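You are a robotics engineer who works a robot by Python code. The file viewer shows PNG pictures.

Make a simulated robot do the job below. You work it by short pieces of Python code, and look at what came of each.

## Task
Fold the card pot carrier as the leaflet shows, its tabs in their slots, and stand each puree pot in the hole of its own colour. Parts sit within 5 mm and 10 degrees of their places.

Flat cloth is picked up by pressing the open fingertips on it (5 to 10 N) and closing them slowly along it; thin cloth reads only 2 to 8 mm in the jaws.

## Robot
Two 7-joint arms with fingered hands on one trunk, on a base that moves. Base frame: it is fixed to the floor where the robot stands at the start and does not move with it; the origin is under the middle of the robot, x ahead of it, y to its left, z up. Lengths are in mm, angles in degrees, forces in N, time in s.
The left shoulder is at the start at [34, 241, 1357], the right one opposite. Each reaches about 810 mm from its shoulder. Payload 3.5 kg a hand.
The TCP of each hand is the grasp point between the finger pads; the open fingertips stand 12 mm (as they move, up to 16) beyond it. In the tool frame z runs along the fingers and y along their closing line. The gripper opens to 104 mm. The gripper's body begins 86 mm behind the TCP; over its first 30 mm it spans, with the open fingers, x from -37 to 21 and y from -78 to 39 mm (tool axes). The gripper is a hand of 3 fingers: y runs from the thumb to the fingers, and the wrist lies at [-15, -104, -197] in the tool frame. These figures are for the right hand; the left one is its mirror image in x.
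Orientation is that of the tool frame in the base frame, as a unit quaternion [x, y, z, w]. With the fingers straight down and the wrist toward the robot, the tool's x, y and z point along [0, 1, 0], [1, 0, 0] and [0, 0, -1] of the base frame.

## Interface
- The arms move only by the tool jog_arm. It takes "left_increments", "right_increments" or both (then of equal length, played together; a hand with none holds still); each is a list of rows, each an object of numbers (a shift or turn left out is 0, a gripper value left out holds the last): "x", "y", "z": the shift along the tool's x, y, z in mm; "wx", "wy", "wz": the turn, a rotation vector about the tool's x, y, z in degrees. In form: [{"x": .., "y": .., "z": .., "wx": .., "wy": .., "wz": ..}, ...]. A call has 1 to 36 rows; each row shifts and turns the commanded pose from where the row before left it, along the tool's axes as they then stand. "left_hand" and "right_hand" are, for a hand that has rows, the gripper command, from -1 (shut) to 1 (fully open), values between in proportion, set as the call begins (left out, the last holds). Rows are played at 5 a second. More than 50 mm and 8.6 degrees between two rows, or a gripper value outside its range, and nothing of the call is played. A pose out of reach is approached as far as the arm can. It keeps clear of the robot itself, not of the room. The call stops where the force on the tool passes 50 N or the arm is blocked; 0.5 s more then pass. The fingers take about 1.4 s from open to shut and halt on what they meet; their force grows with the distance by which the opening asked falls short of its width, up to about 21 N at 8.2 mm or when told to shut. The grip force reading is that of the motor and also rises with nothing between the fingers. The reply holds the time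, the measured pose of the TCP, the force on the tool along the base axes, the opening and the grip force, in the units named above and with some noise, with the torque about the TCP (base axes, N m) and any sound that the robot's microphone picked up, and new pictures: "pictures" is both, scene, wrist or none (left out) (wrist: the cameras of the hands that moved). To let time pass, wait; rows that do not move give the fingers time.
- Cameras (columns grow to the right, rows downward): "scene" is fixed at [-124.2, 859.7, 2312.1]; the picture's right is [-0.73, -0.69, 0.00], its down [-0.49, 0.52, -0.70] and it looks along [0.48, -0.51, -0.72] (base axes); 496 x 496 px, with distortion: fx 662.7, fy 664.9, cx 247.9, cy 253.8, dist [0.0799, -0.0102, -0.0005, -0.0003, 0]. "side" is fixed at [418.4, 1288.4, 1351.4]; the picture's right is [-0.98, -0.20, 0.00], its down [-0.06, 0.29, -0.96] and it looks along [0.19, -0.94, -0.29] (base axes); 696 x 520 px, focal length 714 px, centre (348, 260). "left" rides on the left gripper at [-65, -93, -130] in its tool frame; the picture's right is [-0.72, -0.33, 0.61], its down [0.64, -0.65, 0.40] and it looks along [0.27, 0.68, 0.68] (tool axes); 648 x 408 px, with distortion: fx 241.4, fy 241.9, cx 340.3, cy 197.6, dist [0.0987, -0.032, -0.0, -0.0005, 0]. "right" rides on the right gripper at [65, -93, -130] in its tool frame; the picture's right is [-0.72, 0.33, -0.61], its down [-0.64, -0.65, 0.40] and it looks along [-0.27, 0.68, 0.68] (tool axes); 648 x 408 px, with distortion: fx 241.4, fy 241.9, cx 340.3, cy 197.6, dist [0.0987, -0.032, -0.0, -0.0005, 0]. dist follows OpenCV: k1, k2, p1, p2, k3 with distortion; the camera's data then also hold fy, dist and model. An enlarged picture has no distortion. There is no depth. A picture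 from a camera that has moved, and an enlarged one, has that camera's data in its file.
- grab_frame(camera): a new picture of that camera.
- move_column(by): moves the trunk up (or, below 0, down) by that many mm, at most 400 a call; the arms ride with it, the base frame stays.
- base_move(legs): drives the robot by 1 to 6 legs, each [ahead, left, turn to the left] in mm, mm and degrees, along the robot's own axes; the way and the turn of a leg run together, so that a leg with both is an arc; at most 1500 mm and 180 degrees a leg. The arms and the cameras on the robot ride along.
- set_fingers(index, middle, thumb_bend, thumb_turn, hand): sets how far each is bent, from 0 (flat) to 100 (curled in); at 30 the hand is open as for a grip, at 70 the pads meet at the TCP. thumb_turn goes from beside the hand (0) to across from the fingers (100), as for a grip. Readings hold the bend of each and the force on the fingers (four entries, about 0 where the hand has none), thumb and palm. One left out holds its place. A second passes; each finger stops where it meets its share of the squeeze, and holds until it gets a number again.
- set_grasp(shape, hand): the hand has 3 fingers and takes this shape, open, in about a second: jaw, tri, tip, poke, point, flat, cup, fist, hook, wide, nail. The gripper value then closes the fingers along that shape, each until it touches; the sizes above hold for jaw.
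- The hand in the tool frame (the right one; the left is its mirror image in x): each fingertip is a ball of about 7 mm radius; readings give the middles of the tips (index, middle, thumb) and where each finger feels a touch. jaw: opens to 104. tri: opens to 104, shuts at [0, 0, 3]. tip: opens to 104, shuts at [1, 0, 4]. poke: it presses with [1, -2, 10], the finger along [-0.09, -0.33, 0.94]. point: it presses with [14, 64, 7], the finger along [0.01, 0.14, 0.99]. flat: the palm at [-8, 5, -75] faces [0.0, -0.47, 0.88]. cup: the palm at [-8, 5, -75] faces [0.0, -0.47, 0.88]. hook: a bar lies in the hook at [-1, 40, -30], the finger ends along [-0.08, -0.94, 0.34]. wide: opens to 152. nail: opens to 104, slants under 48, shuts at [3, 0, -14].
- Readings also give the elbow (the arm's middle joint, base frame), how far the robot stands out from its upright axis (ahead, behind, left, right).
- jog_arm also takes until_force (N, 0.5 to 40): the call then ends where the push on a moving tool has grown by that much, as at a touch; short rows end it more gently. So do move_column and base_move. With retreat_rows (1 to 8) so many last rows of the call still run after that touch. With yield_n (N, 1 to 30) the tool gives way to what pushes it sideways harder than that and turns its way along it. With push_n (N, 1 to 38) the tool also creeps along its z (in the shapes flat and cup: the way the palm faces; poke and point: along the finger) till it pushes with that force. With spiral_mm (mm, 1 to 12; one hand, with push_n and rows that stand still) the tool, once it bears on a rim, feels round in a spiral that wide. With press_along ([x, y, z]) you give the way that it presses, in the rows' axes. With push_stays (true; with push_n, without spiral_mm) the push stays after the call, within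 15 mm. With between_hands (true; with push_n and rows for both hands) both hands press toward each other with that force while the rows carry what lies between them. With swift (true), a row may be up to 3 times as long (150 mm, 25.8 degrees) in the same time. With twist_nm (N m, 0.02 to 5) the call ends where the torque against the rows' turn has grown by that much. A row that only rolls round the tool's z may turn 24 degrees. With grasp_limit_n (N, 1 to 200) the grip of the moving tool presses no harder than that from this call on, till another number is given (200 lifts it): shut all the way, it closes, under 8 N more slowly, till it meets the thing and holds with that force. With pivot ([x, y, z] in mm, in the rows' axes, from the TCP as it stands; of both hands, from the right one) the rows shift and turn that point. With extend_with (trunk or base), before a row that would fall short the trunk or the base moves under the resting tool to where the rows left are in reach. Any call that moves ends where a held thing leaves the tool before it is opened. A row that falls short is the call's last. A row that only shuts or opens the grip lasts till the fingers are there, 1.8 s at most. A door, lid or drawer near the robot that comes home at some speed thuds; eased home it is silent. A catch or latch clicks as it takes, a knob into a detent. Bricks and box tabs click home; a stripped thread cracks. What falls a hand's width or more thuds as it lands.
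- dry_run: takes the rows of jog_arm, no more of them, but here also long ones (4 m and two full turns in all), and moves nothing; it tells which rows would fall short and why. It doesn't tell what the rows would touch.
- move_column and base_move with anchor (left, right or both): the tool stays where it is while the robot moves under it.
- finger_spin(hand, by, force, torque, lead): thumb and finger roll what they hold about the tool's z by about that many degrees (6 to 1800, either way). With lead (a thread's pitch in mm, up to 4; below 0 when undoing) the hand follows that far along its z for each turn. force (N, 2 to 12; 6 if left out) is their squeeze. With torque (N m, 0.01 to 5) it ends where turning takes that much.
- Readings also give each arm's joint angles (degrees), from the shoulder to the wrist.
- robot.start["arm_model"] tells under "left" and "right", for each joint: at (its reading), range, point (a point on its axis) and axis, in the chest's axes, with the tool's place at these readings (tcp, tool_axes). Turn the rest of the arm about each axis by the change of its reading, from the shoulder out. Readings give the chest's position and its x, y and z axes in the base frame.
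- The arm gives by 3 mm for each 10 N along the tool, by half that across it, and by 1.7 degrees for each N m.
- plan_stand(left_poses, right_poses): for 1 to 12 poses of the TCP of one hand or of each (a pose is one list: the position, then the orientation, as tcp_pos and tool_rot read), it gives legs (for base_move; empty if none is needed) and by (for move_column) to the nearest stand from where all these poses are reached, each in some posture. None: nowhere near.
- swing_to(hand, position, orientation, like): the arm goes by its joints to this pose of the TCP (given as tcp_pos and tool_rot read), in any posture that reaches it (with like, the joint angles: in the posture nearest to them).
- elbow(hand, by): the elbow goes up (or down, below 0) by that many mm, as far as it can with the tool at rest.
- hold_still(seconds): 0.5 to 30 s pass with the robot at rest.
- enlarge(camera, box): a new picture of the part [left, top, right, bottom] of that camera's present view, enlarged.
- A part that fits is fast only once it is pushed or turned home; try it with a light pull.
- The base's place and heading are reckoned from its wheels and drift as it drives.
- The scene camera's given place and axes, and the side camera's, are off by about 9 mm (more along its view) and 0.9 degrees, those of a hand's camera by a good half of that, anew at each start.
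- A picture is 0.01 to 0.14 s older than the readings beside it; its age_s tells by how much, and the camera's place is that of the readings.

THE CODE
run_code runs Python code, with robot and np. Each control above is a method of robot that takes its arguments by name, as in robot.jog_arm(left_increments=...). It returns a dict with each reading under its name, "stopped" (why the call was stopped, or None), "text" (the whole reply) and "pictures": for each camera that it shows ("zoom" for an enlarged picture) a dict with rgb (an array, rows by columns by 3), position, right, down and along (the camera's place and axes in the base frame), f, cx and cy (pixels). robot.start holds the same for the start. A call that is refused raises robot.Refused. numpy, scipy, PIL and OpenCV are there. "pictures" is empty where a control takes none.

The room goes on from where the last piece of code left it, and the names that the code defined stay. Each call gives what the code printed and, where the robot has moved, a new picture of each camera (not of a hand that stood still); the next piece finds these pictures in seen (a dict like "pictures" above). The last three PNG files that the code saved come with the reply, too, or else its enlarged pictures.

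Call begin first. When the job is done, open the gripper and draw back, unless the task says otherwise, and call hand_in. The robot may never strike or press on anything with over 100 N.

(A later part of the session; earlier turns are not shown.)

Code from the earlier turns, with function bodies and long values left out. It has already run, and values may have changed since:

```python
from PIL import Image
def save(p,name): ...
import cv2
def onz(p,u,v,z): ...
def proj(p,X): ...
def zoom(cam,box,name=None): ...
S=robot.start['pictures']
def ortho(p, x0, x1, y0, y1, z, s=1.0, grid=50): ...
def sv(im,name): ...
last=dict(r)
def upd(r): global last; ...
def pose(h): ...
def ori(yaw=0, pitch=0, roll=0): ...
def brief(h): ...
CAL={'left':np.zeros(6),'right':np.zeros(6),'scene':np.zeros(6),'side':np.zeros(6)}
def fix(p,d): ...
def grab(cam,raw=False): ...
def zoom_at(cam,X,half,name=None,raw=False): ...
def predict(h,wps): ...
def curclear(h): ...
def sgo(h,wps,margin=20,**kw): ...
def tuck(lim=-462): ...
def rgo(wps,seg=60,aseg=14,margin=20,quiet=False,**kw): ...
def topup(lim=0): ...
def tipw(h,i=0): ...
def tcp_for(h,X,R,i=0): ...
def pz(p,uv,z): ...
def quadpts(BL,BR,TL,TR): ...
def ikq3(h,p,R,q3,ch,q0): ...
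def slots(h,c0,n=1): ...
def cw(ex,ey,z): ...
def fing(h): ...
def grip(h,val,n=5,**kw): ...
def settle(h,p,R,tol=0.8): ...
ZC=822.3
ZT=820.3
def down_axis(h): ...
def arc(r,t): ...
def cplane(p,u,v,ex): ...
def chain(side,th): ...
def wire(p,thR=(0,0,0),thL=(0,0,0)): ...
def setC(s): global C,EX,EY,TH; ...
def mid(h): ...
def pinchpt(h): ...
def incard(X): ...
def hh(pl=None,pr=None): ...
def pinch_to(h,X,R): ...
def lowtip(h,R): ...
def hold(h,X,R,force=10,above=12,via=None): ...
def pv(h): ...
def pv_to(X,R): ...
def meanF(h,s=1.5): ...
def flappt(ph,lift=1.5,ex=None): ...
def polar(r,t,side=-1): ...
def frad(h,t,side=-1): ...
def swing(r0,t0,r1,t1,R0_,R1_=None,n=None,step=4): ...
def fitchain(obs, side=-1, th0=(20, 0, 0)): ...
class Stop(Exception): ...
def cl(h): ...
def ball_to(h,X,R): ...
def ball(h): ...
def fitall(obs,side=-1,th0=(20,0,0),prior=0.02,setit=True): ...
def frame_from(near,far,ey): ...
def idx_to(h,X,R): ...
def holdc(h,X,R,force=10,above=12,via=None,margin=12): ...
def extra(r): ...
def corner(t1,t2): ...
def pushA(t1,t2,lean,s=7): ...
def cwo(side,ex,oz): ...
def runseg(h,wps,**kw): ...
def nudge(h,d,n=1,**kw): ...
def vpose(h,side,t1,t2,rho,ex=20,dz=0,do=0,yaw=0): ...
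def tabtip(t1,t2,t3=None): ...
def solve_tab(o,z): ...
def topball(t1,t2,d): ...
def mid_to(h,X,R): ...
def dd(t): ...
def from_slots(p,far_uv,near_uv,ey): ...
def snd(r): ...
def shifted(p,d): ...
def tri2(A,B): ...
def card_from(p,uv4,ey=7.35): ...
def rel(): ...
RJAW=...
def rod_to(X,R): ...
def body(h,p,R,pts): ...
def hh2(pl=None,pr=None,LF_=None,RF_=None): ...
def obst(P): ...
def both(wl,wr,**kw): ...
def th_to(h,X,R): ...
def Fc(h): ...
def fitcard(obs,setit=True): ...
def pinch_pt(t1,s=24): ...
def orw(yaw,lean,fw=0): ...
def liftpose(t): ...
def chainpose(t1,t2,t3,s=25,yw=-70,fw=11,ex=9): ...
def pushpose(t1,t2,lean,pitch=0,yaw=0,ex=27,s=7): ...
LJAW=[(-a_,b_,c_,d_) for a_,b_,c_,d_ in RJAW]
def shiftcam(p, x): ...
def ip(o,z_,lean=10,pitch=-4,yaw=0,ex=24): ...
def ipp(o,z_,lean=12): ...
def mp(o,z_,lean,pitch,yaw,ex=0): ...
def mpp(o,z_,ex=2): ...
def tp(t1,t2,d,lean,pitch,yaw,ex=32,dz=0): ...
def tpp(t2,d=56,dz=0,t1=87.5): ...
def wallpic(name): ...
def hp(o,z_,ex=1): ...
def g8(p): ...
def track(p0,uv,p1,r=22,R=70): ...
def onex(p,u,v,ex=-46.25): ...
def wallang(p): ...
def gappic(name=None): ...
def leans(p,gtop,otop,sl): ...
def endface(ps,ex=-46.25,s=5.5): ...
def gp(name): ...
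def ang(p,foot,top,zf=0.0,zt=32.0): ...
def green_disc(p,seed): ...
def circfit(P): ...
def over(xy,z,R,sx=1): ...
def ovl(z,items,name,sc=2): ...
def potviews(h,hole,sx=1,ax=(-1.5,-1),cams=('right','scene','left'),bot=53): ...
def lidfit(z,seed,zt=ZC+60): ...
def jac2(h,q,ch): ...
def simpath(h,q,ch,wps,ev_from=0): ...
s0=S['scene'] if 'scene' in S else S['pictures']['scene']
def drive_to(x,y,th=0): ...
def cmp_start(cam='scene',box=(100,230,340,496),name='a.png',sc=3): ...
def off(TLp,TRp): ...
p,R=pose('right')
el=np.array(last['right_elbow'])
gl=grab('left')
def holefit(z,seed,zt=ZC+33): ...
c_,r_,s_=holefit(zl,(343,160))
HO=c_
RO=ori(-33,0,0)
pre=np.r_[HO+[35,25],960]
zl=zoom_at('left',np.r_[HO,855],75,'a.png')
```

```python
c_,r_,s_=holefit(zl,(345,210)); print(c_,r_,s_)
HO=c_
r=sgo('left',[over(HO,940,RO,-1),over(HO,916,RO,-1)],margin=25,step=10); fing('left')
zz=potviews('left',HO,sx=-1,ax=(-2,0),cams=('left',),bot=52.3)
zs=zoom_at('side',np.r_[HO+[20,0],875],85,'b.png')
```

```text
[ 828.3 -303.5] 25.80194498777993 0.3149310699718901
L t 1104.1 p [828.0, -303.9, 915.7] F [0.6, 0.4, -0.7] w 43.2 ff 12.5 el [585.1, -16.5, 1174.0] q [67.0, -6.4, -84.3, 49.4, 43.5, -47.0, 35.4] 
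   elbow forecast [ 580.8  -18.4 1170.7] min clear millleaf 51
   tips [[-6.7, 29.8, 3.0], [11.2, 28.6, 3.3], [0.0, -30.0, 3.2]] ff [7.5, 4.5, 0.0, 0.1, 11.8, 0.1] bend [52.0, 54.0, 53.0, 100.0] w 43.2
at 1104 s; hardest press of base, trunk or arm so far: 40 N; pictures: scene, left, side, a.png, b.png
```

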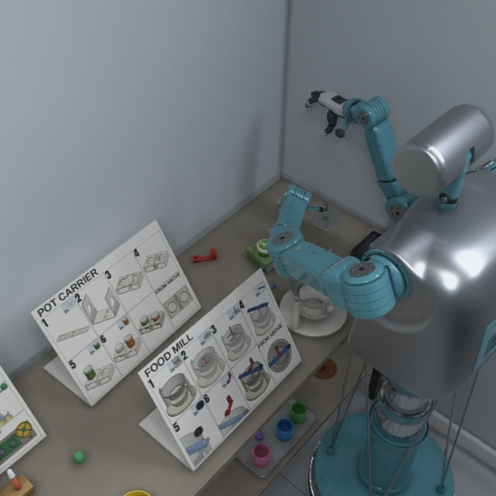

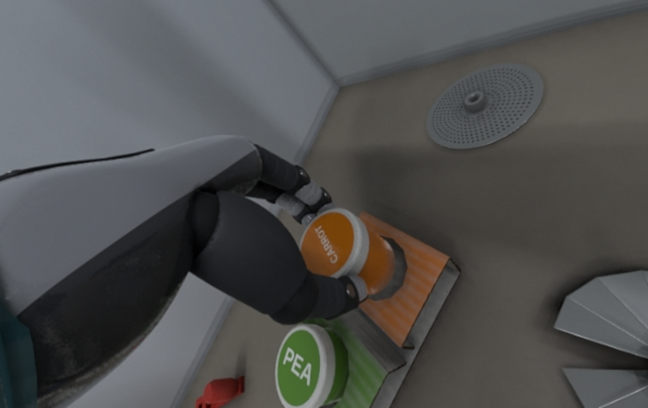

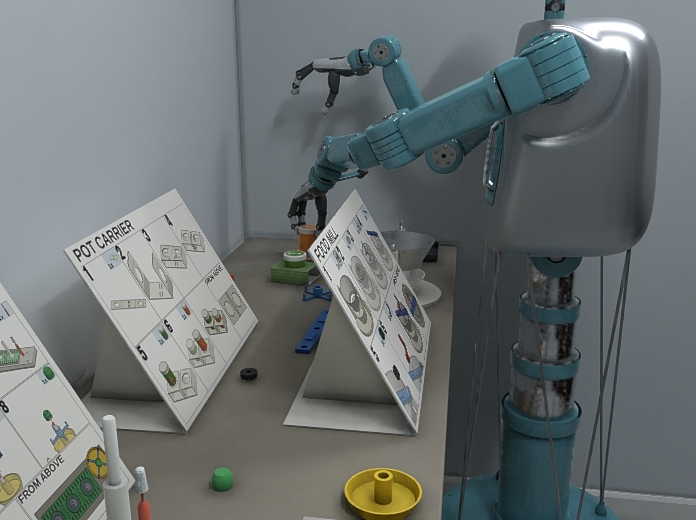

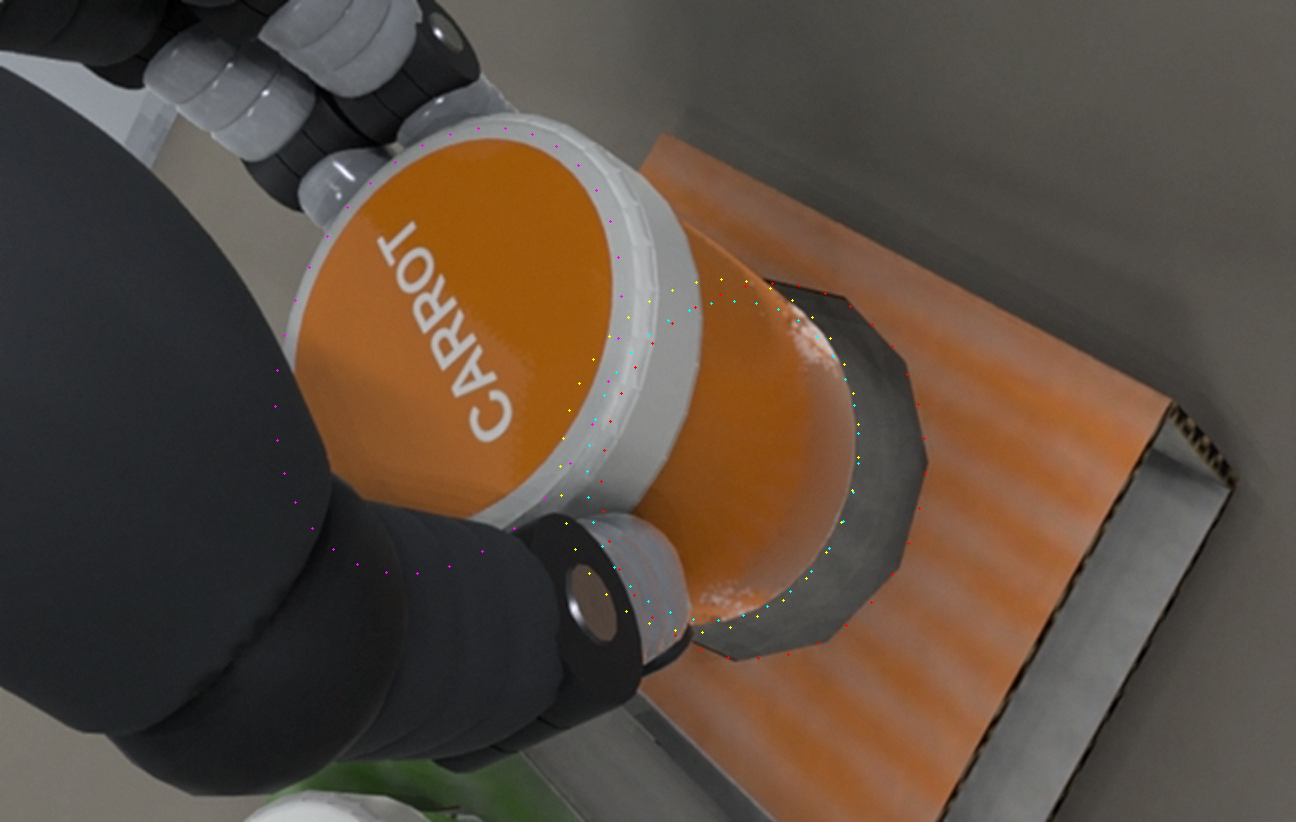

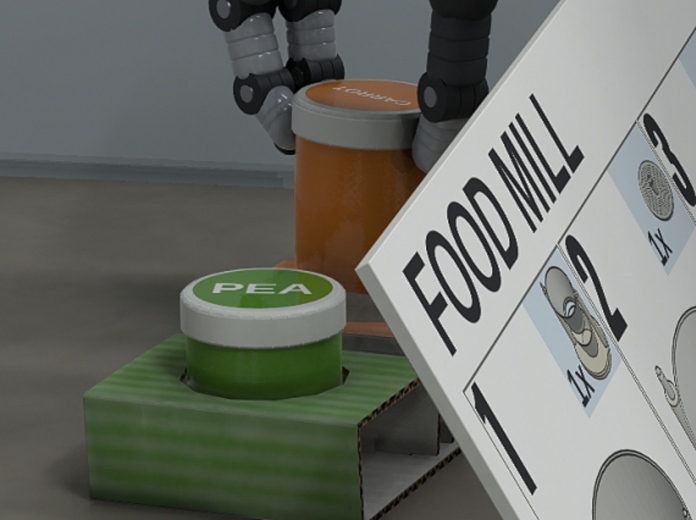

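```python
r=nudge('left',[-0.8,0,0],1)
for k in range(3):
    w_,err,el,q=predict('left',[(pose('left')[0]+[0,0,-10],RO)]); assert min(w_.values())>25
    r=nudge('left',[0,0,-10],4,until_force=3.0); brief('left')
    if r['stopped']: break
fing('left'); print(curclear('left'))
zz=potviews('left',HO,sx=-1,ax=(-1,0.5),cams=('left',),bot=52.8)
zs=zoom_at('side',np.r_[HO+[20,0],875],85,'b.png')
```

```text
L t 1105.8 p [825.1, -303.5, 904.9] F [0.0, 0.3, -0.6] w 43.5 ff 12.1 el [580.0, -20.2, 1168.5] q [65.9, -7.1, -84.4, 47.6, 43.1, -45.6, 35.0] 
L t 1106.9 p [827.5, -303.6, 895.5] F [-1.2, 0.4, -1.4] w 43.5 ff 11.9 el [578.3, -26.3, 1167.6] q [65.1, -8.1, -84.4, 45.0, 43.1, -44.0, 33.9] 
L t 1108.1 p [827.3, -303.8, 885.0] F [-0.5, 0.1, 0.7] w 43.5 ff 12.3 el [574.6, -27.8, 1165.6] q [64.2, -9.1, -84.5, 42.3, 43.1, -42.3, 32.9] 
   tips [[-6.7, 29.8, 3.0], [10.2, 27.6, 2.6], [-0.8, -29.2, 3.0]] ff [7.3, 4.0, 0.0, 0.0, 11.5, 0.1] bend [52.0, 54.0, 53.0, 100.0] w 43.5
{'millleaf': 52, 'potleaf': 301, 'mill': 69, 'wallR': 253, 'wallB': 205, 'imp': 109}
at 1108 s; hardest press of base, trunk or arm so far: 40 N; pictures: scene, left, side, a.png, b.png
```

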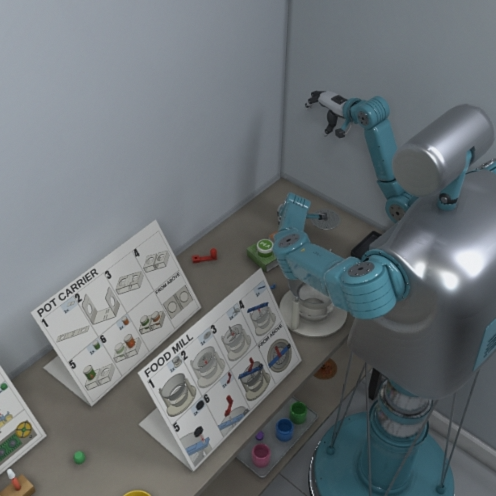

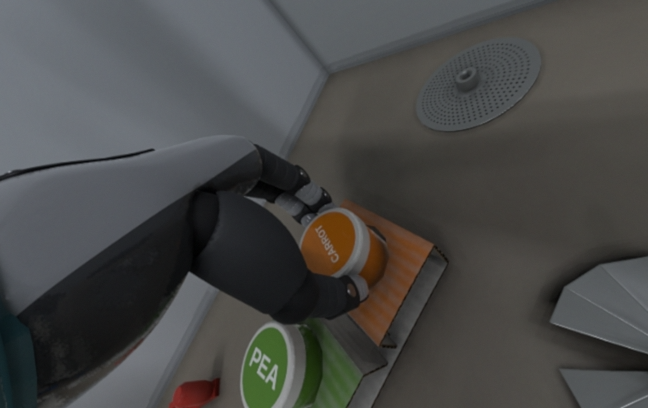

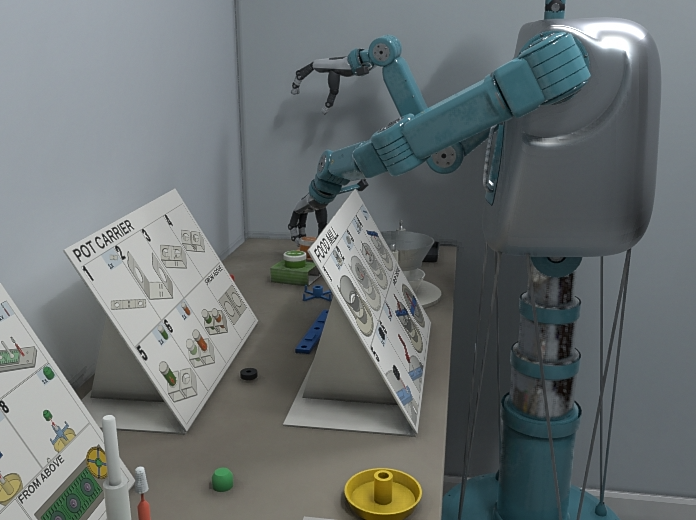

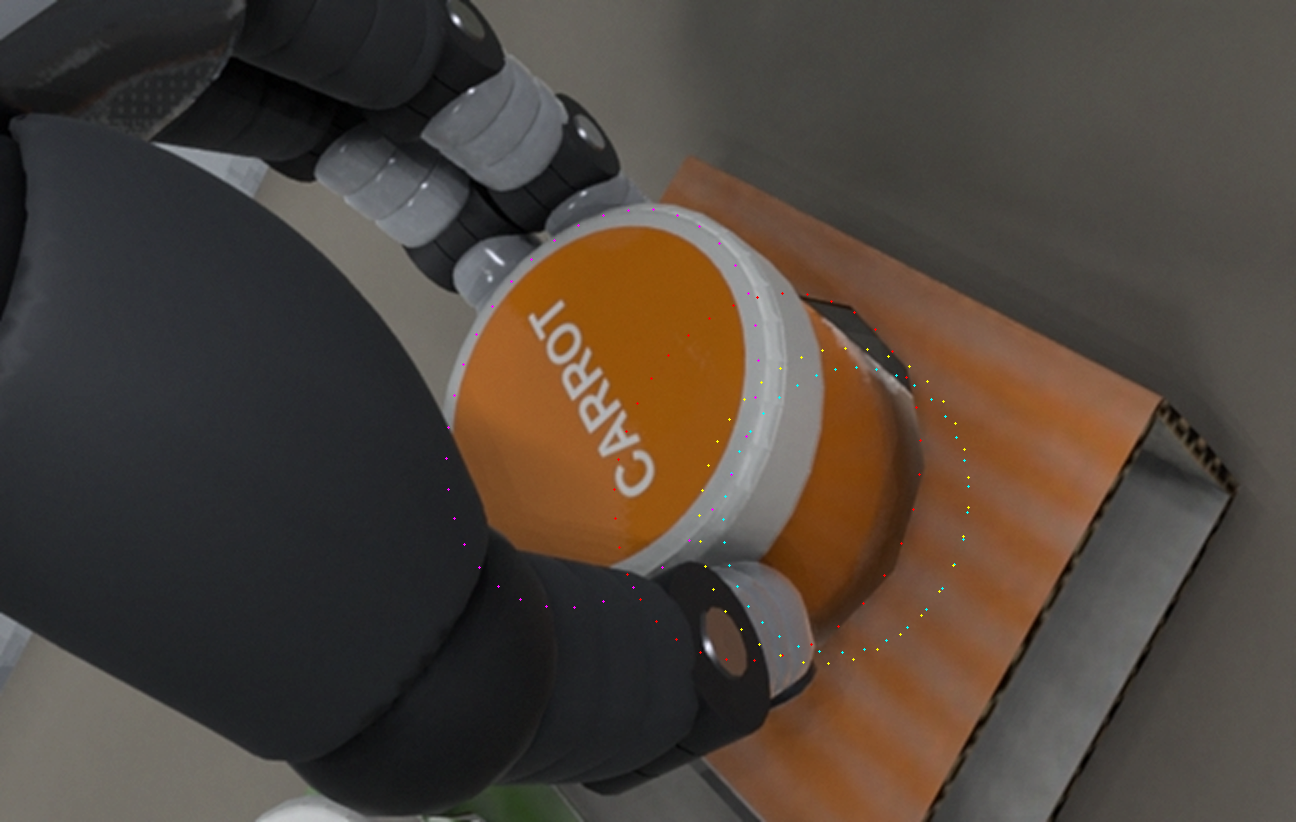

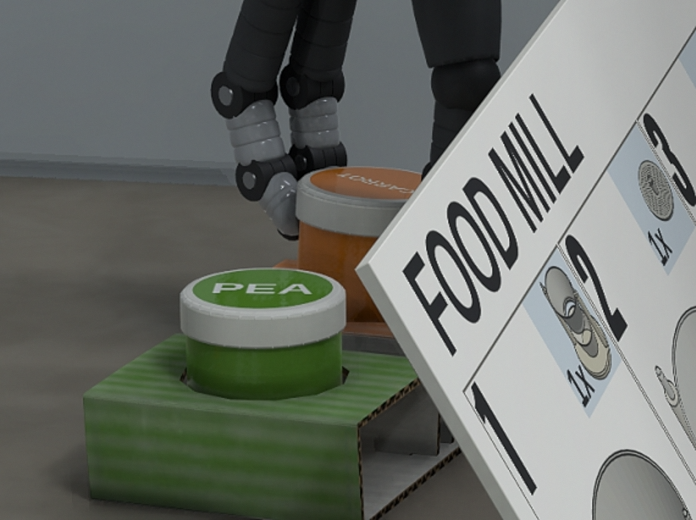

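```python
r=nudge('left',[0,0.6,-3],2); brief('left')
r=nudge('left',[0,0,-11],11,until_force=2.5); brief('left')
r=upd(robot.hold_still(seconds=0.8)); print(r['left_force'], r['left_tcp_pos']); fing('left'); print(curclear('left'))
```

```text
L t 1108.9 p [827.0, -303.7, 883.4] F [-0.2, 1.1, -0.7] w 43.5 ff 11.6 el [573.9, -34.4, 1165.3] q [64.0, -9.4, -84.5, 41.5, 43.1, -41.8, 32.6] 
  >> stopped in row 11 (left hand): the force on the tool changed by as much as was asked; the commanded pose now lies on the row's line, as far along as the tool got
L t 1111.8 p [826.3, -303.9, 874.5] F [0.2, 0.7, 0.1] w 43.5 ff 11.3 el [569.8, -37.6, 1160.5] q [63.1, -10.4, -84.4, 39.1, 43.1, -40.3, 31.6] STOP:stopped in row 11 (left hand): the force on the tool changed by as much as was asked; the commanded pose now lies on the row's line, as far along as the tool got
[-0.6, -0.4, -1.5] [826.3, -304.0, 874.6]
   tips [[-6.0, 29.0, 3.7], [10.2, 27.6, 2.6], [-1.3, -29.5, 2.9]] ff [8.5, 3.1, 0.1, 0.0, 10.9, 0.1] bend [53.0, 54.0, 52.0, 100.0] w 43.7
{'millleaf': 55, 'potleaf': 299, 'mill': 63, 'wallR': 253, 'wallB': 206, 'imp': 98}
at 1113 s; hardest press of base, trunk or arm so far: 40 N; pictures: scene, left, side
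```

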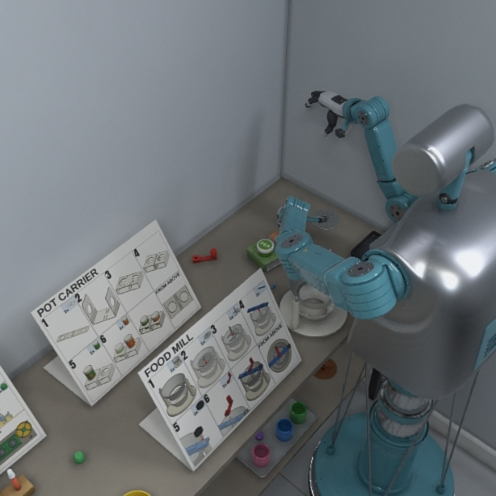

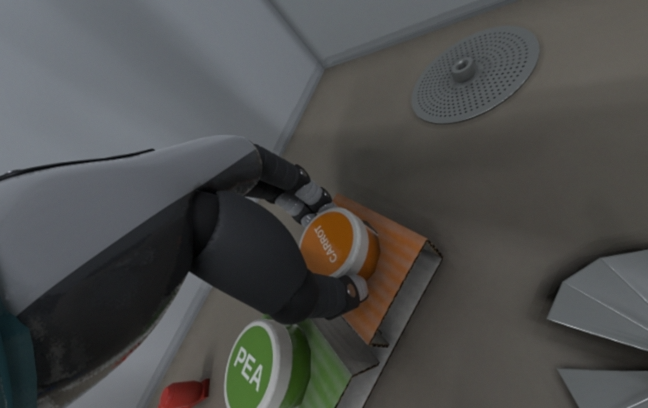

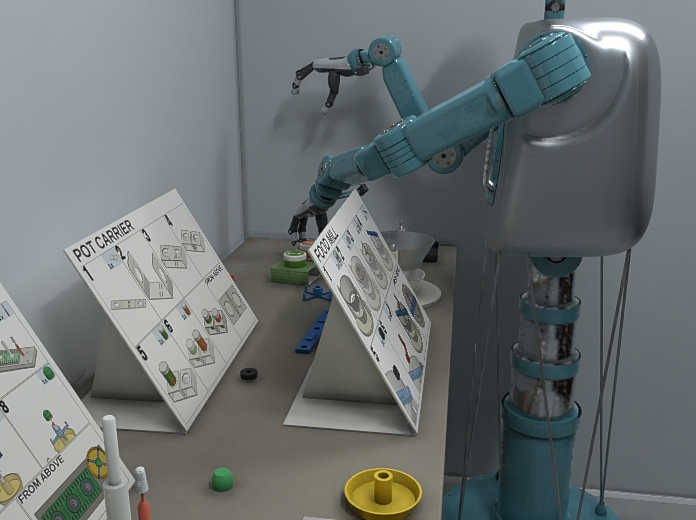

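```python
r=nudge('left',[0,0,-0.6],1); brief('left')
r=grip('left',-0.05,4); snd(r)
r=grip('left',0.4,4)
p,R=pose('left')
r=sgo('left',[(np.r_[p[:2],945],R),((880,-240,1000),ori(-40,0,0))],margin=25,step=15)
Cn=np.array([834.,-259.5])
zl=zoom_at('left',np.r_[Cn,860],105,'a.png')
zs=zoom_at('side',np.r_[Cn+[25,0],860],85,'b.png')
```

```text
L t 1112.9 p [826.4, -303.9, 874.5] F [0.1, 0.4, -1.1] w 43.7 ff 11.7 el [569.8, -37.6, 1160.5] q [63.1, -10.4, -84.4, 39.0, 43.1, -40.2, 31.6] 
L t 1114.3 p [826.3, -304.0, 874.4] F [-0.3, 0.4, -0.3] w 48.3 ff 0.0 el [569.8, -37.6, 1160.5] q [63.1, -10.4, -84.4, 39.0, 43.1, -40.2, 31.5] 
   tips [[-6.5, 31.8, 4.2], [11.3, 29.4, 4.3], [-0.7, -33.3, 2.8]] ff [0.2, 0.1, 0.0, 0.0, 0.2, 0.0] bend [51.0, 52.0, 50.0, 100.0] w 48.3
L t 1115.9 p [826.3, -304.0, 874.5] F [0.3, 1.0, 0.0] w 70.2 ff 0.0 el [569.8, -37.6, 1160.5] q [63.1, -10.4, -84.4, 39.0, 43.1, -40.2, 31.6] 
   tips [[-6.1, 42.8, 3.9], [11.2, 42.6, 4.2], [-0.3, -44.2, 3.1]] ff [0.1, 0.0, 0.1, 0.0, 0.0, 0.0] bend [42.0, 42.0, 44.0, 99.0] w 70.2
L t 1118.8 p [879.4, -240.1, 999.6] F [-1.2, -0.2, -0.3] w 70.2 ff 0.2 el [611.5, 32.0, 1221.8] q [76.4, 3.1, -79.7, 52.2, 63.3, -50.4, 12.6] 
   elbow forecast [ 607.6   31.4 1216.6] min clear millleaf 78
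at 1119 s; hardest press of base, trunk or arm so far: 40 N; pictures: scene, left, side, a.png, b.png
```

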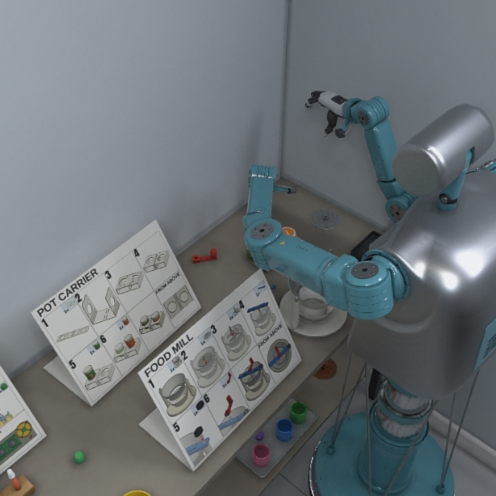

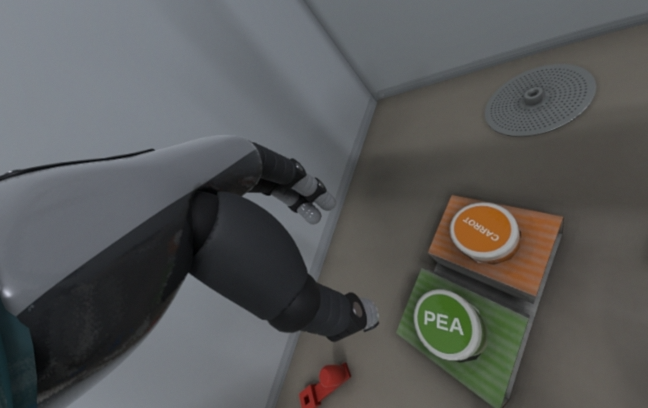

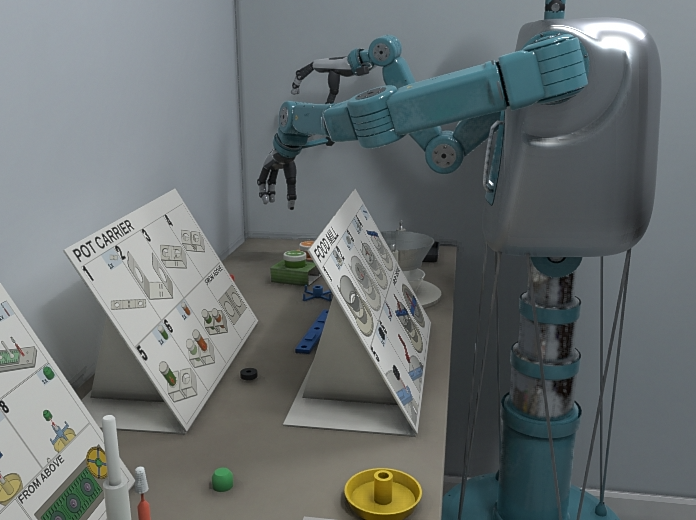

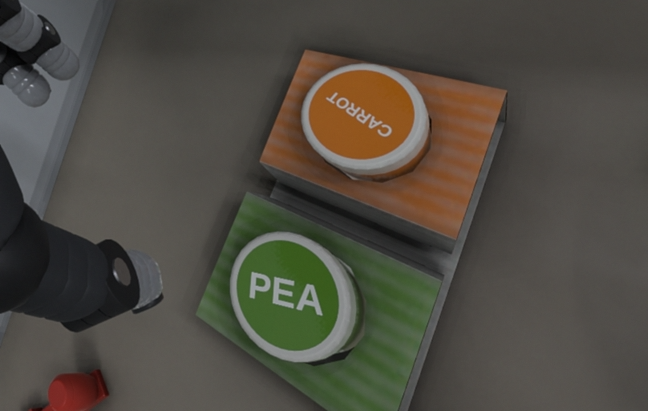

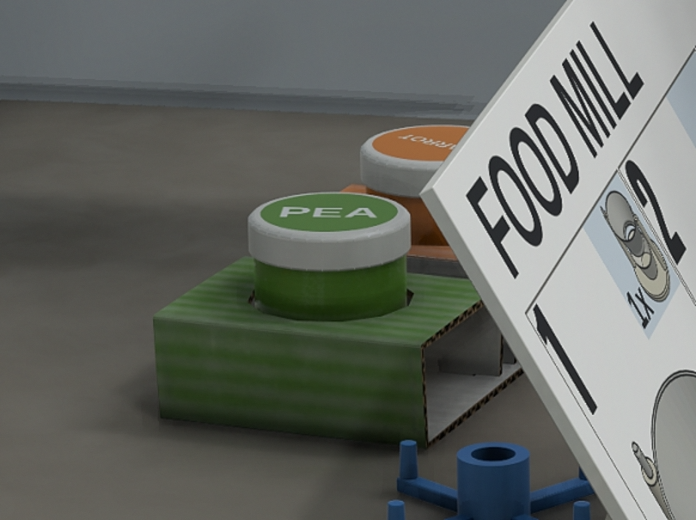

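```python
cO,rO,sO=lidfit(zl,(385,100)); cG,rG,sG=lidfit(zl,(290,260))
print('carrot',cO.round(1),rO,sO,'pea',cG.round(1),rG,sG,'dist',np.linalg.norm(cO-cG))
zl2=zoom('left',[380,170,600,408],'a.png'); zl2=fix(zl2,CAL['left'])
cor=np.array([onz(zl,u,v,ZC+33)[:2] for u,v in ((305,50),(507,90),(457,240),(260,161),(247,192),(441,280),(196,315))]); print(cor.round(1))
ey=((cor[3]-cor[0])+(cor[2]-cor[1])+(cor[6]-cor[4])); ey/=np.linalg.norm(ey); ex=np.array([ey[1],-ey[0]])
mid=cor[2:6].mean(0); print('mid',mid,'TH',np.degrees(np.arctan2(ex[1],ex[0])))
for n,c in (('carrot',cO),('pea',cG)): print(n,((c-mid)@ex).round(1),((c-mid)@ey).round(1))
setC((mid+ey*(-0.3),float(np.degrees(np.arctan2(ex[1],ex[0])))))
for tgt,Rn in [((800,-200,985),ori(-10,15,0)),((790,-210,990),ori(0,20,0)),((780,-200,1000),ori(-10,10,0))]:
    print(predict('left',[(tgt,Rn)]), hh2((np.array(tgt,float),Rn),None,LJAW,RJAW))
```

```text
carrot [ 828.5 -303.7] 21.73350867297715 0.1256978673087614 pea [ 841.2 -215.5] 21.505208285955334 0.11871075896547552 dist 89.13287461555309
[[ 870.2 -344.5]
 [ 778.7 -333.4]
 [ 787.3 -262.3]
 [ 878.7 -274.1]
 [ 881.1 -255.3]
 [ 790.3 -244.1]
 [ 890.2 -184.2]]
mid [ 834.4 -258.9] TH -7.024966669260113
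carrot -0.4 -45.1
pea 1.4 44.0
({'millleaf': 38, 'potleaf': 250, 'mill': 95, 'wallR': 320, 'wallB': 163, 'imp': 192}, np.float64(0.00015846706335979058), array([ 580. ,  111. , 1163.4]), array([ 64.5,  17.9, -84.7,  97.7,  11.8, -74.2,  77.7])) (182, (0, 5))
({'millleaf': 34, 'potleaf': 252, 'mill': 89, 'wallR': 288, 'wallB': 161, 'imp': 175}, np.float64(0.0001309214151744939), array([ 579.1,   81. , 1153. ]), array([ 62.9,  12.2, -86.9,  97.3,   3. , -86.6,  87.5])) (170, (0, 5))
({'millleaf': 49, 'potleaf': 253, 'mill': 106, 'wallR': 319, 'wallB': 166, 'imp': 215}, np.float64(0.00021737145198456927), array([ 588.5,  112.2, 1181. ]), array([ 68.3,  18.2, -85.1, 101.2,  20.4, -78.8,  77.3])) (168, (5, 5))
at 1119 s; hardest press of base, trunk or arm so far: 40 N; pictures: a.png
```

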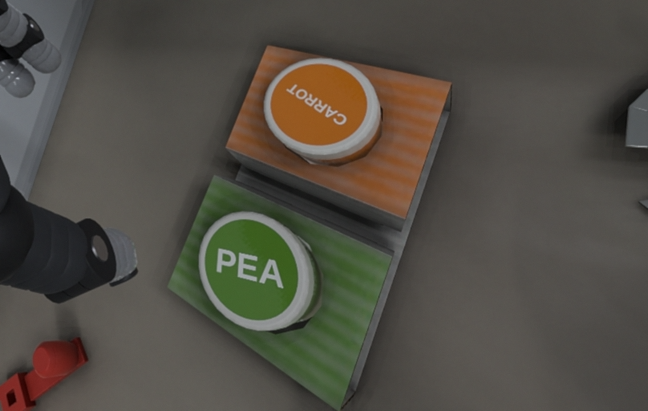

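```python
r=sgo('left',[((780,-200,1000),ori(-10,10,0))],margin=25,step=15)
za=zoom_at('left',cw(-40,0,ZC+20),85,'a.png')
zb=zoom_at('left',cw(-35,0,ZC+10),35,'b.png')
for n in ('a.png','b.png'):
    im=np.asarray(Image.open(n)).astype(float); sv(np.clip(255*(im/255)**0.7*1.1,0,255).astype(np.uint8),n)
```

```text
L t 1120.9 p [781.7, -198.8, 1000.2] F [-1.0, 0.4, 1.0] w 70.2 ff 0.1 el [588.7, 108.4, 1176.1] q [67.4, 18.1, -84.1, 101.1, 19.8, -79.1, 76.5] 
   elbow forecast [ 588.5  112.2 1181. ] min clear millleaf 46
at 1121 s; hardest press of base, trunk or arm so far: 40 N; pictures: scene, left, side, a.png, b.png
```

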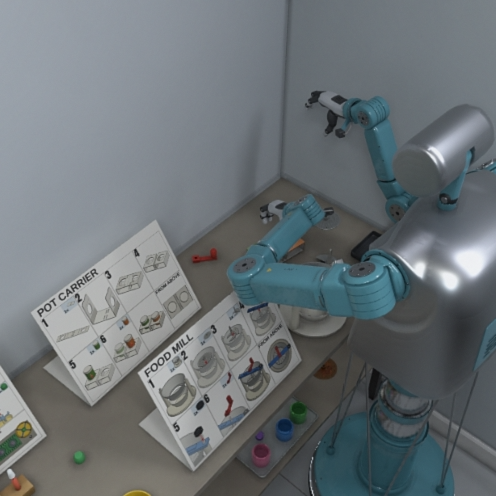

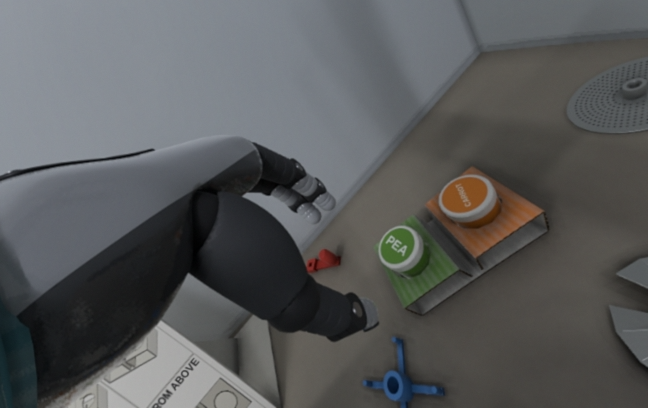

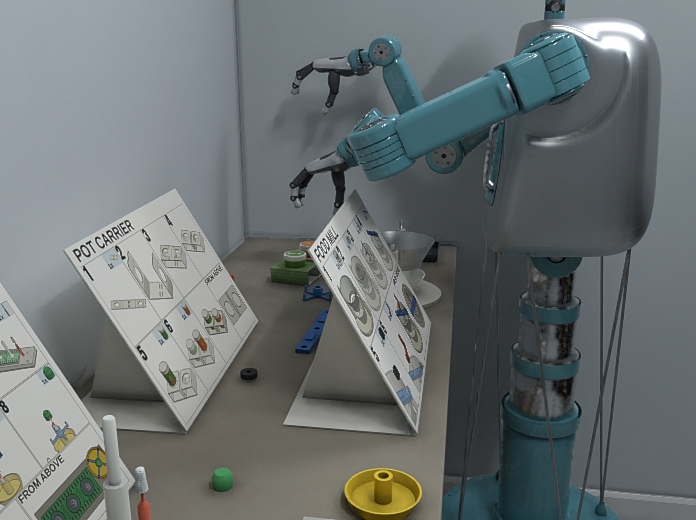

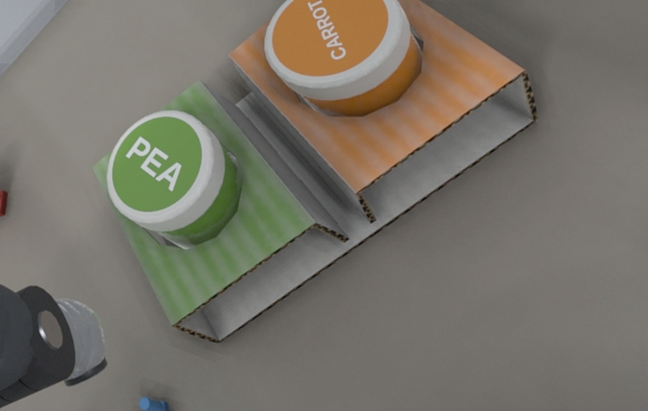

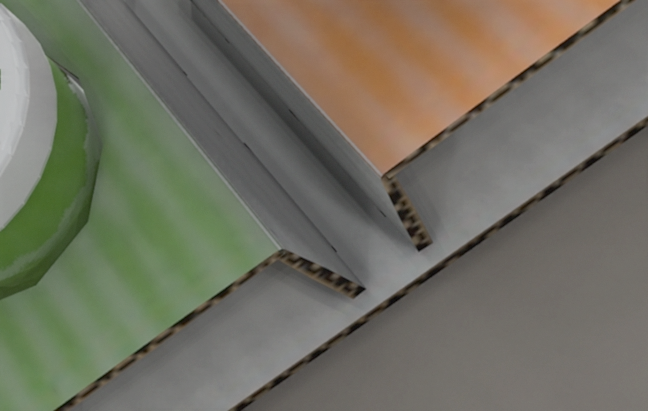

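```python
r=sgo('left',[((830,-120,1100),ori(-25,10,0)),((840,-40,1190),ori(-35,15,0))],margin=25)
r=upd(robot.jog_arm(left_increments=[{}]*5,right_increments=[{}]*5,left_hand=1,right_hand=1))
print(curclear('left'),curclear('right'))
r=drive_to(-60,-60,-1.5)
r=upd(robot.hold_still(seconds=3)); snd(r)
brief('left'); brief('right')
cmp_start('scene',(150,150,450,420),'a.png',3)
cmp_start('side',(0,150,560,520),'b.png',2)
z=zoom('scene',[240,212,312,284],'c.png')
```

```text
L t 1123.6 p [840.9, -39.6, 1189.2] F [-0.2, 0.4, 0.0] w 70.2 ff 0.1 el [540.7, 260.7, 1287.1] q [85.9, 49.8, -70.9, 102.6, 70.3, -54.5, 21.8] 
   elbow forecast [ 540.2  259.  1285. ] min clear millleaf 161
{'millleaf': 160, 'potleaf': 231, 'mill': 309, 'wallR': 538, 'wallB': 209, 'imp': 483} {'millleaf': 389, 'potleaf': 495, 'mill': 163, 'wallR': 83, 'wallB': 219, 'imp': 202}
[-52.6, -60.9, -1.3] None
L t 1131.0 p [511.0, 87.1, 1188.8] F [-0.2, -0.5, -0.3] w 104.0 ff 0.1 el [209.9, 385.8, 1288.2] q [85.8, 49.8, -70.9, 102.7, 70.3, -54.5, 22.0] 
R t 1131.0 p [532.6, -323.9, 1212.9] F [0.4, 0.1, 0.7] w 98.3 ff 0.1 el [199.3, -318.4, 1092.4] q [43.8, 2.4, -2.8, 113.4, -6.9, -87.2, 7.3]
at 1131 s; hardest press of base, trunk or arm so far: 40 N; pictures: scene, right, left, side, a.png, b.png, c.png
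```

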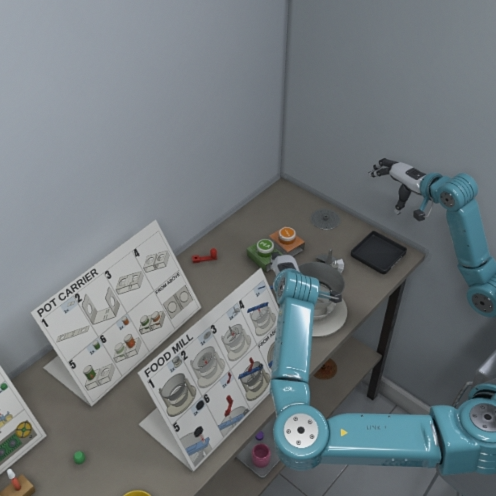

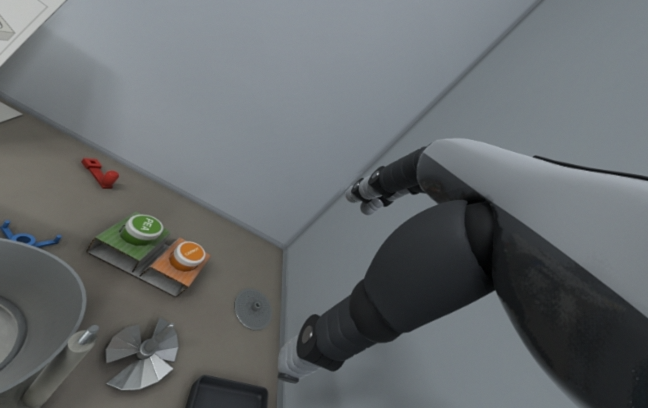

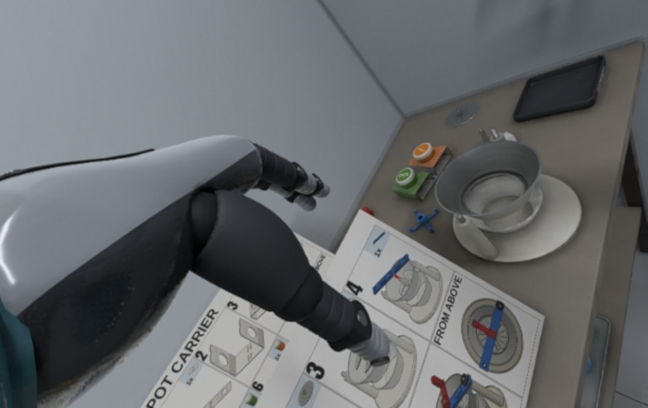

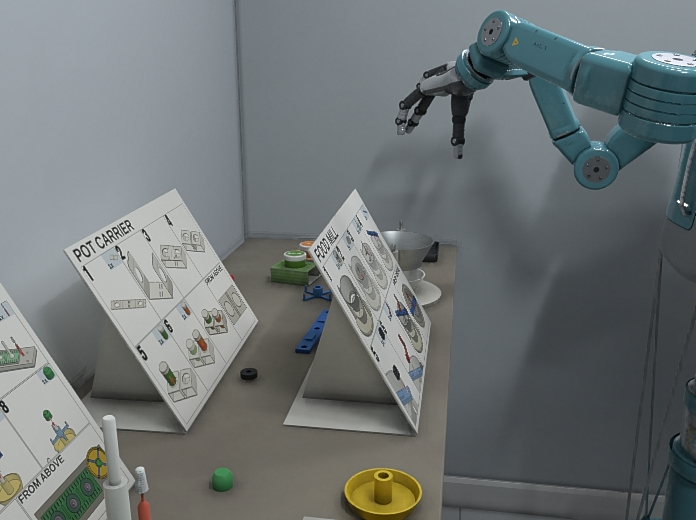

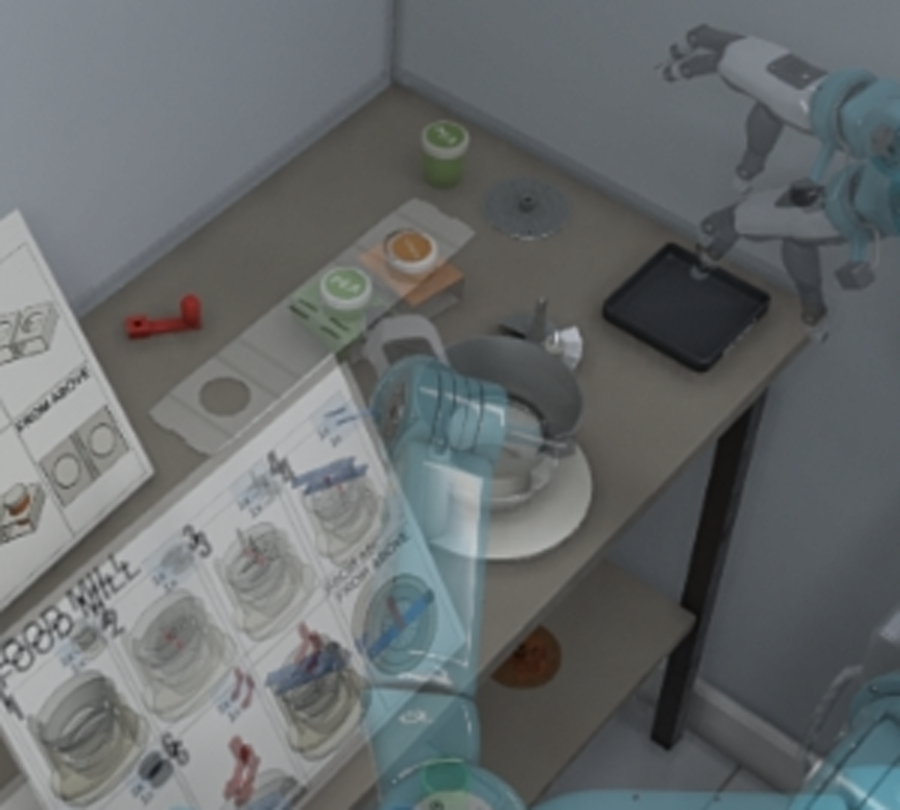

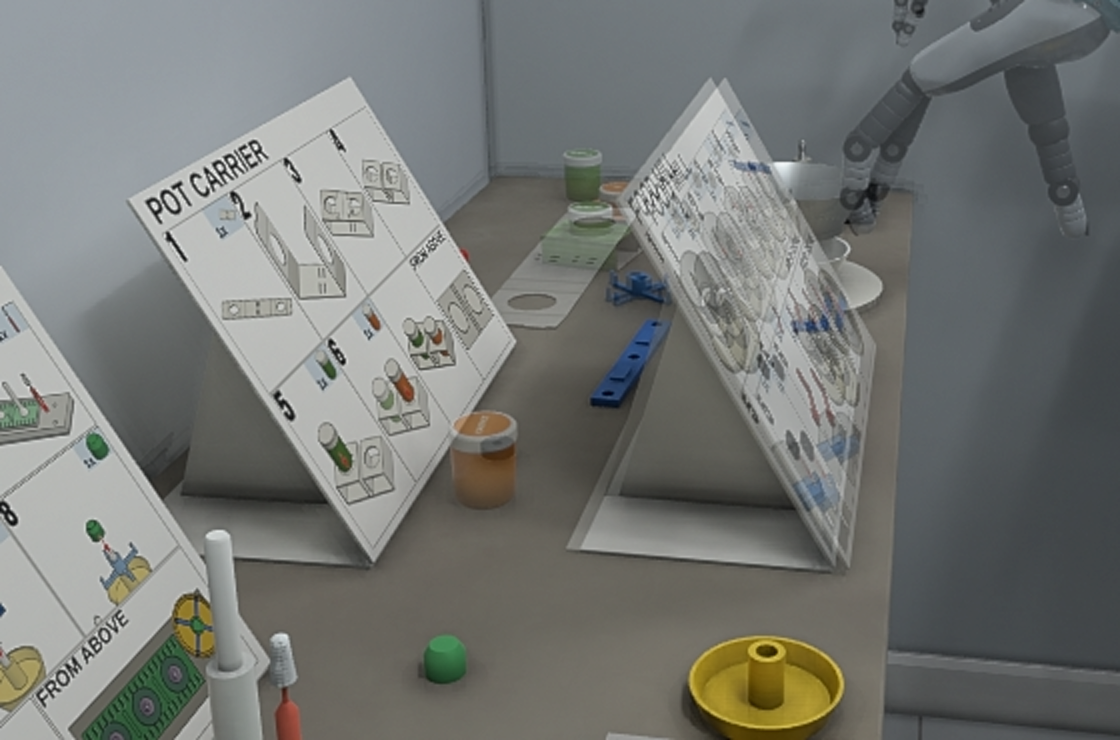

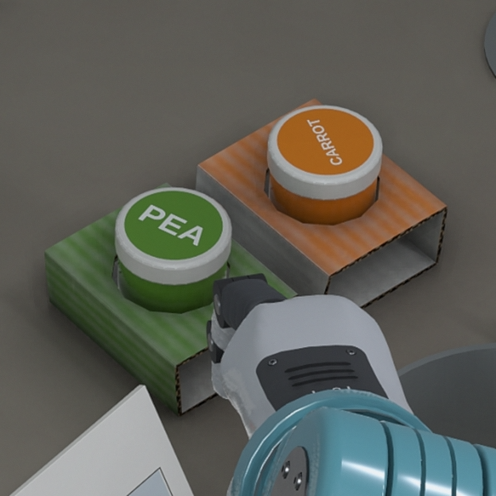

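```python
sd0=S['side'] if 'side' in S else S['pictures']['side']
def pair(cam,box,name,sc):
    g=np.asarray(grab(cam)['rgb']).astype(np.uint8); s_=np.asarray((S[cam] if cam in S else S['pictures'][cam])['rgb']).astype(np.uint8)
    l,t,r_,b=box
    sv(np.concatenate([cv2.resize(x[t:b,l:r_],None,fx=sc,fy=sc,interpolation=cv2.INTER_CUBIC) for x in (s_,g)],1),name)
pair('side',(280,270,350,320),'a.png',8)
gs=grab('scene')
A=ortho(s0,650,1000,-520,60,ZT,s=1.5); B=ortho(gs,650,1000,-520,60,ZT,s=1.5)
sv(np.concatenate([A,B],0),'b.png')
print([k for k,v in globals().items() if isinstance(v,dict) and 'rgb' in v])
print(list(S.keys())[:10])
```

```text
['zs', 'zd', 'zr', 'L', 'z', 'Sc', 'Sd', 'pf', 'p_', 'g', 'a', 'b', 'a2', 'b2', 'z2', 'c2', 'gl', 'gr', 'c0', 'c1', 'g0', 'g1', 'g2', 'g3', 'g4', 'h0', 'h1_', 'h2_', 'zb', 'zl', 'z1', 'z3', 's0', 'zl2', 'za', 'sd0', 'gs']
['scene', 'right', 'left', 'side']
at 1131 s; hardest press of base, trunk or arm so far: 40 N; pictures: a.png, b.png
```

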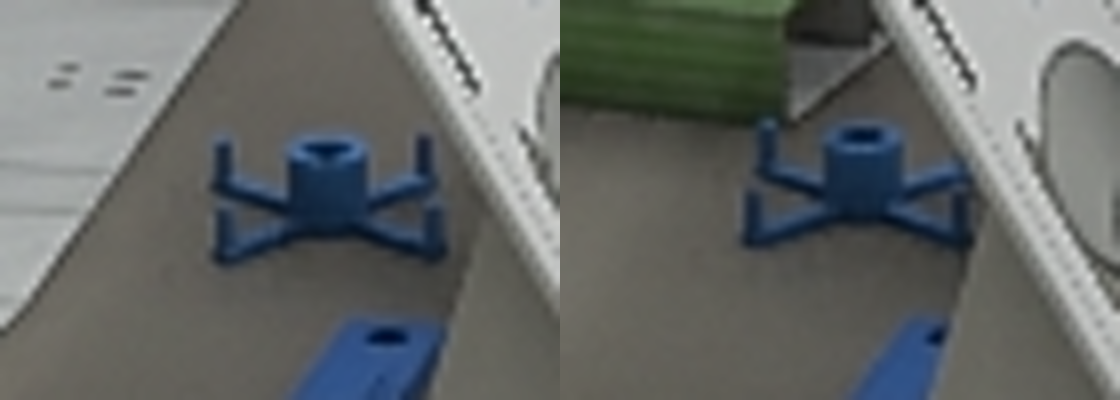

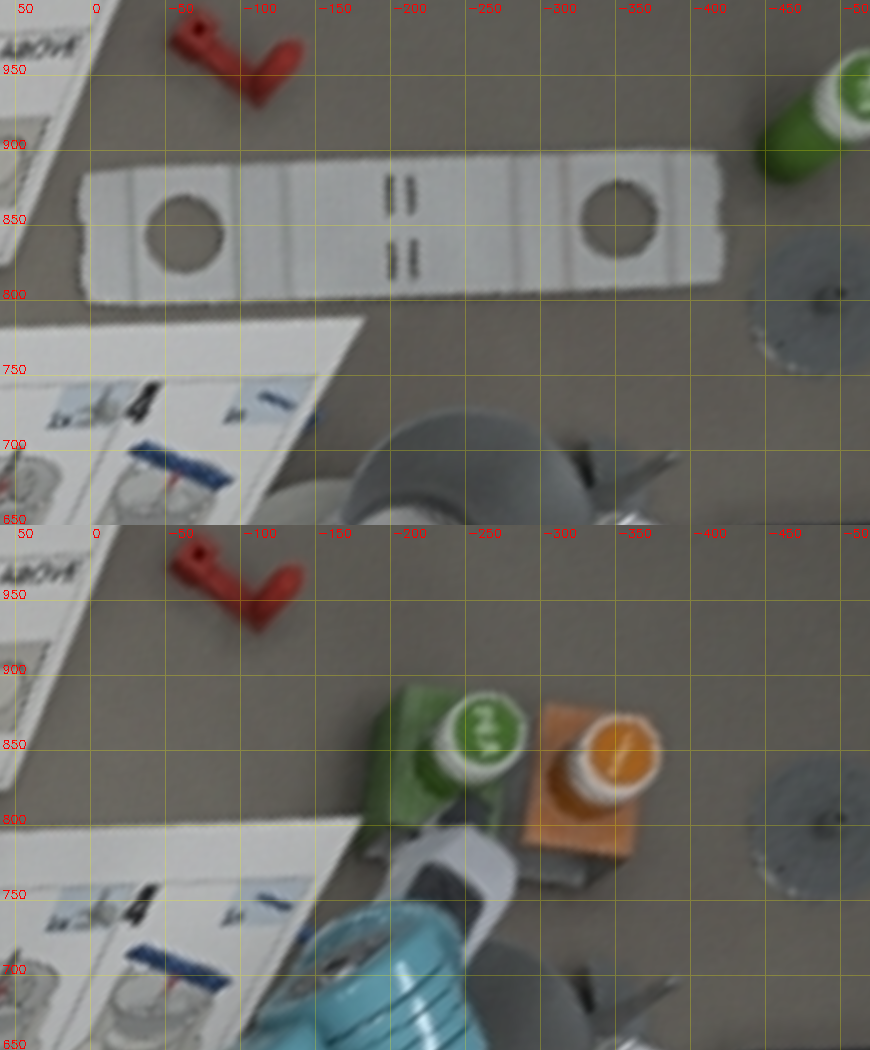

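```python
print('spider',onz(sd0,321,296.9,ZT+4),onz(sd0,317.9,294.6,ZT+4))
r=drive_to(120,-170,-1.5)
r=drive_to(262,-178,-1.5)
brief('right'); brief('left'); print(curclear('right'),curclear('left'))
r=rgo([((850,-330,1080),ori(-5,15,0)),((840,-290,960),ori(-7,0,0))],margin=20,step=20)
gr=grab('right'); save(gr,'a.png')
zr=zoom_at('right',cw(0,0,860),110,'b.png')
zl=zoom_at('left',cw(0,0,860),130,'c.png')
```

```text
spider [ 771.2 -124.   824.3] [ 781.4 -137.   824.3]
[113.5, -167.6, -1.5] None
[266.5, -178.4, -1.3] None
R t 1135.0 p [852.0, -440.3, 1212.9] F [0.7, 0.9, -0.3] w 98.3 ff 0.1 el [515.0, -438.7, 1094.2] q [43.8, 2.4, -2.8, 113.4, -6.9, -87.2, 7.3] 
L t 1135.0 p [829.2, -30.4, 1190.9] F [-0.4, 0.0, -0.8] w 104.0 ff 0.1 el [528.4, 268.8, 1286.4] q [85.8, 49.8, -70.9, 102.7, 70.3, -54.5, 22.0] 
{'millleaf': 379, 'potleaf': 494, 'mill': 158, 'wallR': 92, 'wallB': 230, 'imp': 205} {'millleaf': 167, 'potleaf': 238, 'mill': 310, 'wallR': 549, 'wallB': 222, 'imp': 488}
R t 1139.9 p [841.4, -290.4, 961.1] F [-0.3, 0.2, 0.2] w 98.3 ff 0.0 el [511.1, -443.7, 1088.2] q [43.5, 6.6, -37.5, 81.0, 4.2, -81.5, 41.1] 
    {'millleaf': 208, 'potleaf': 306, 'mill': 114, 'wallR': 86, 'wallB': 198, 'imp': 193}
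at 1140 s; hardest press of base, trunk or arm so far: 40 N; pictures: scene, right, left, side, a.png, b.png, c.png
```

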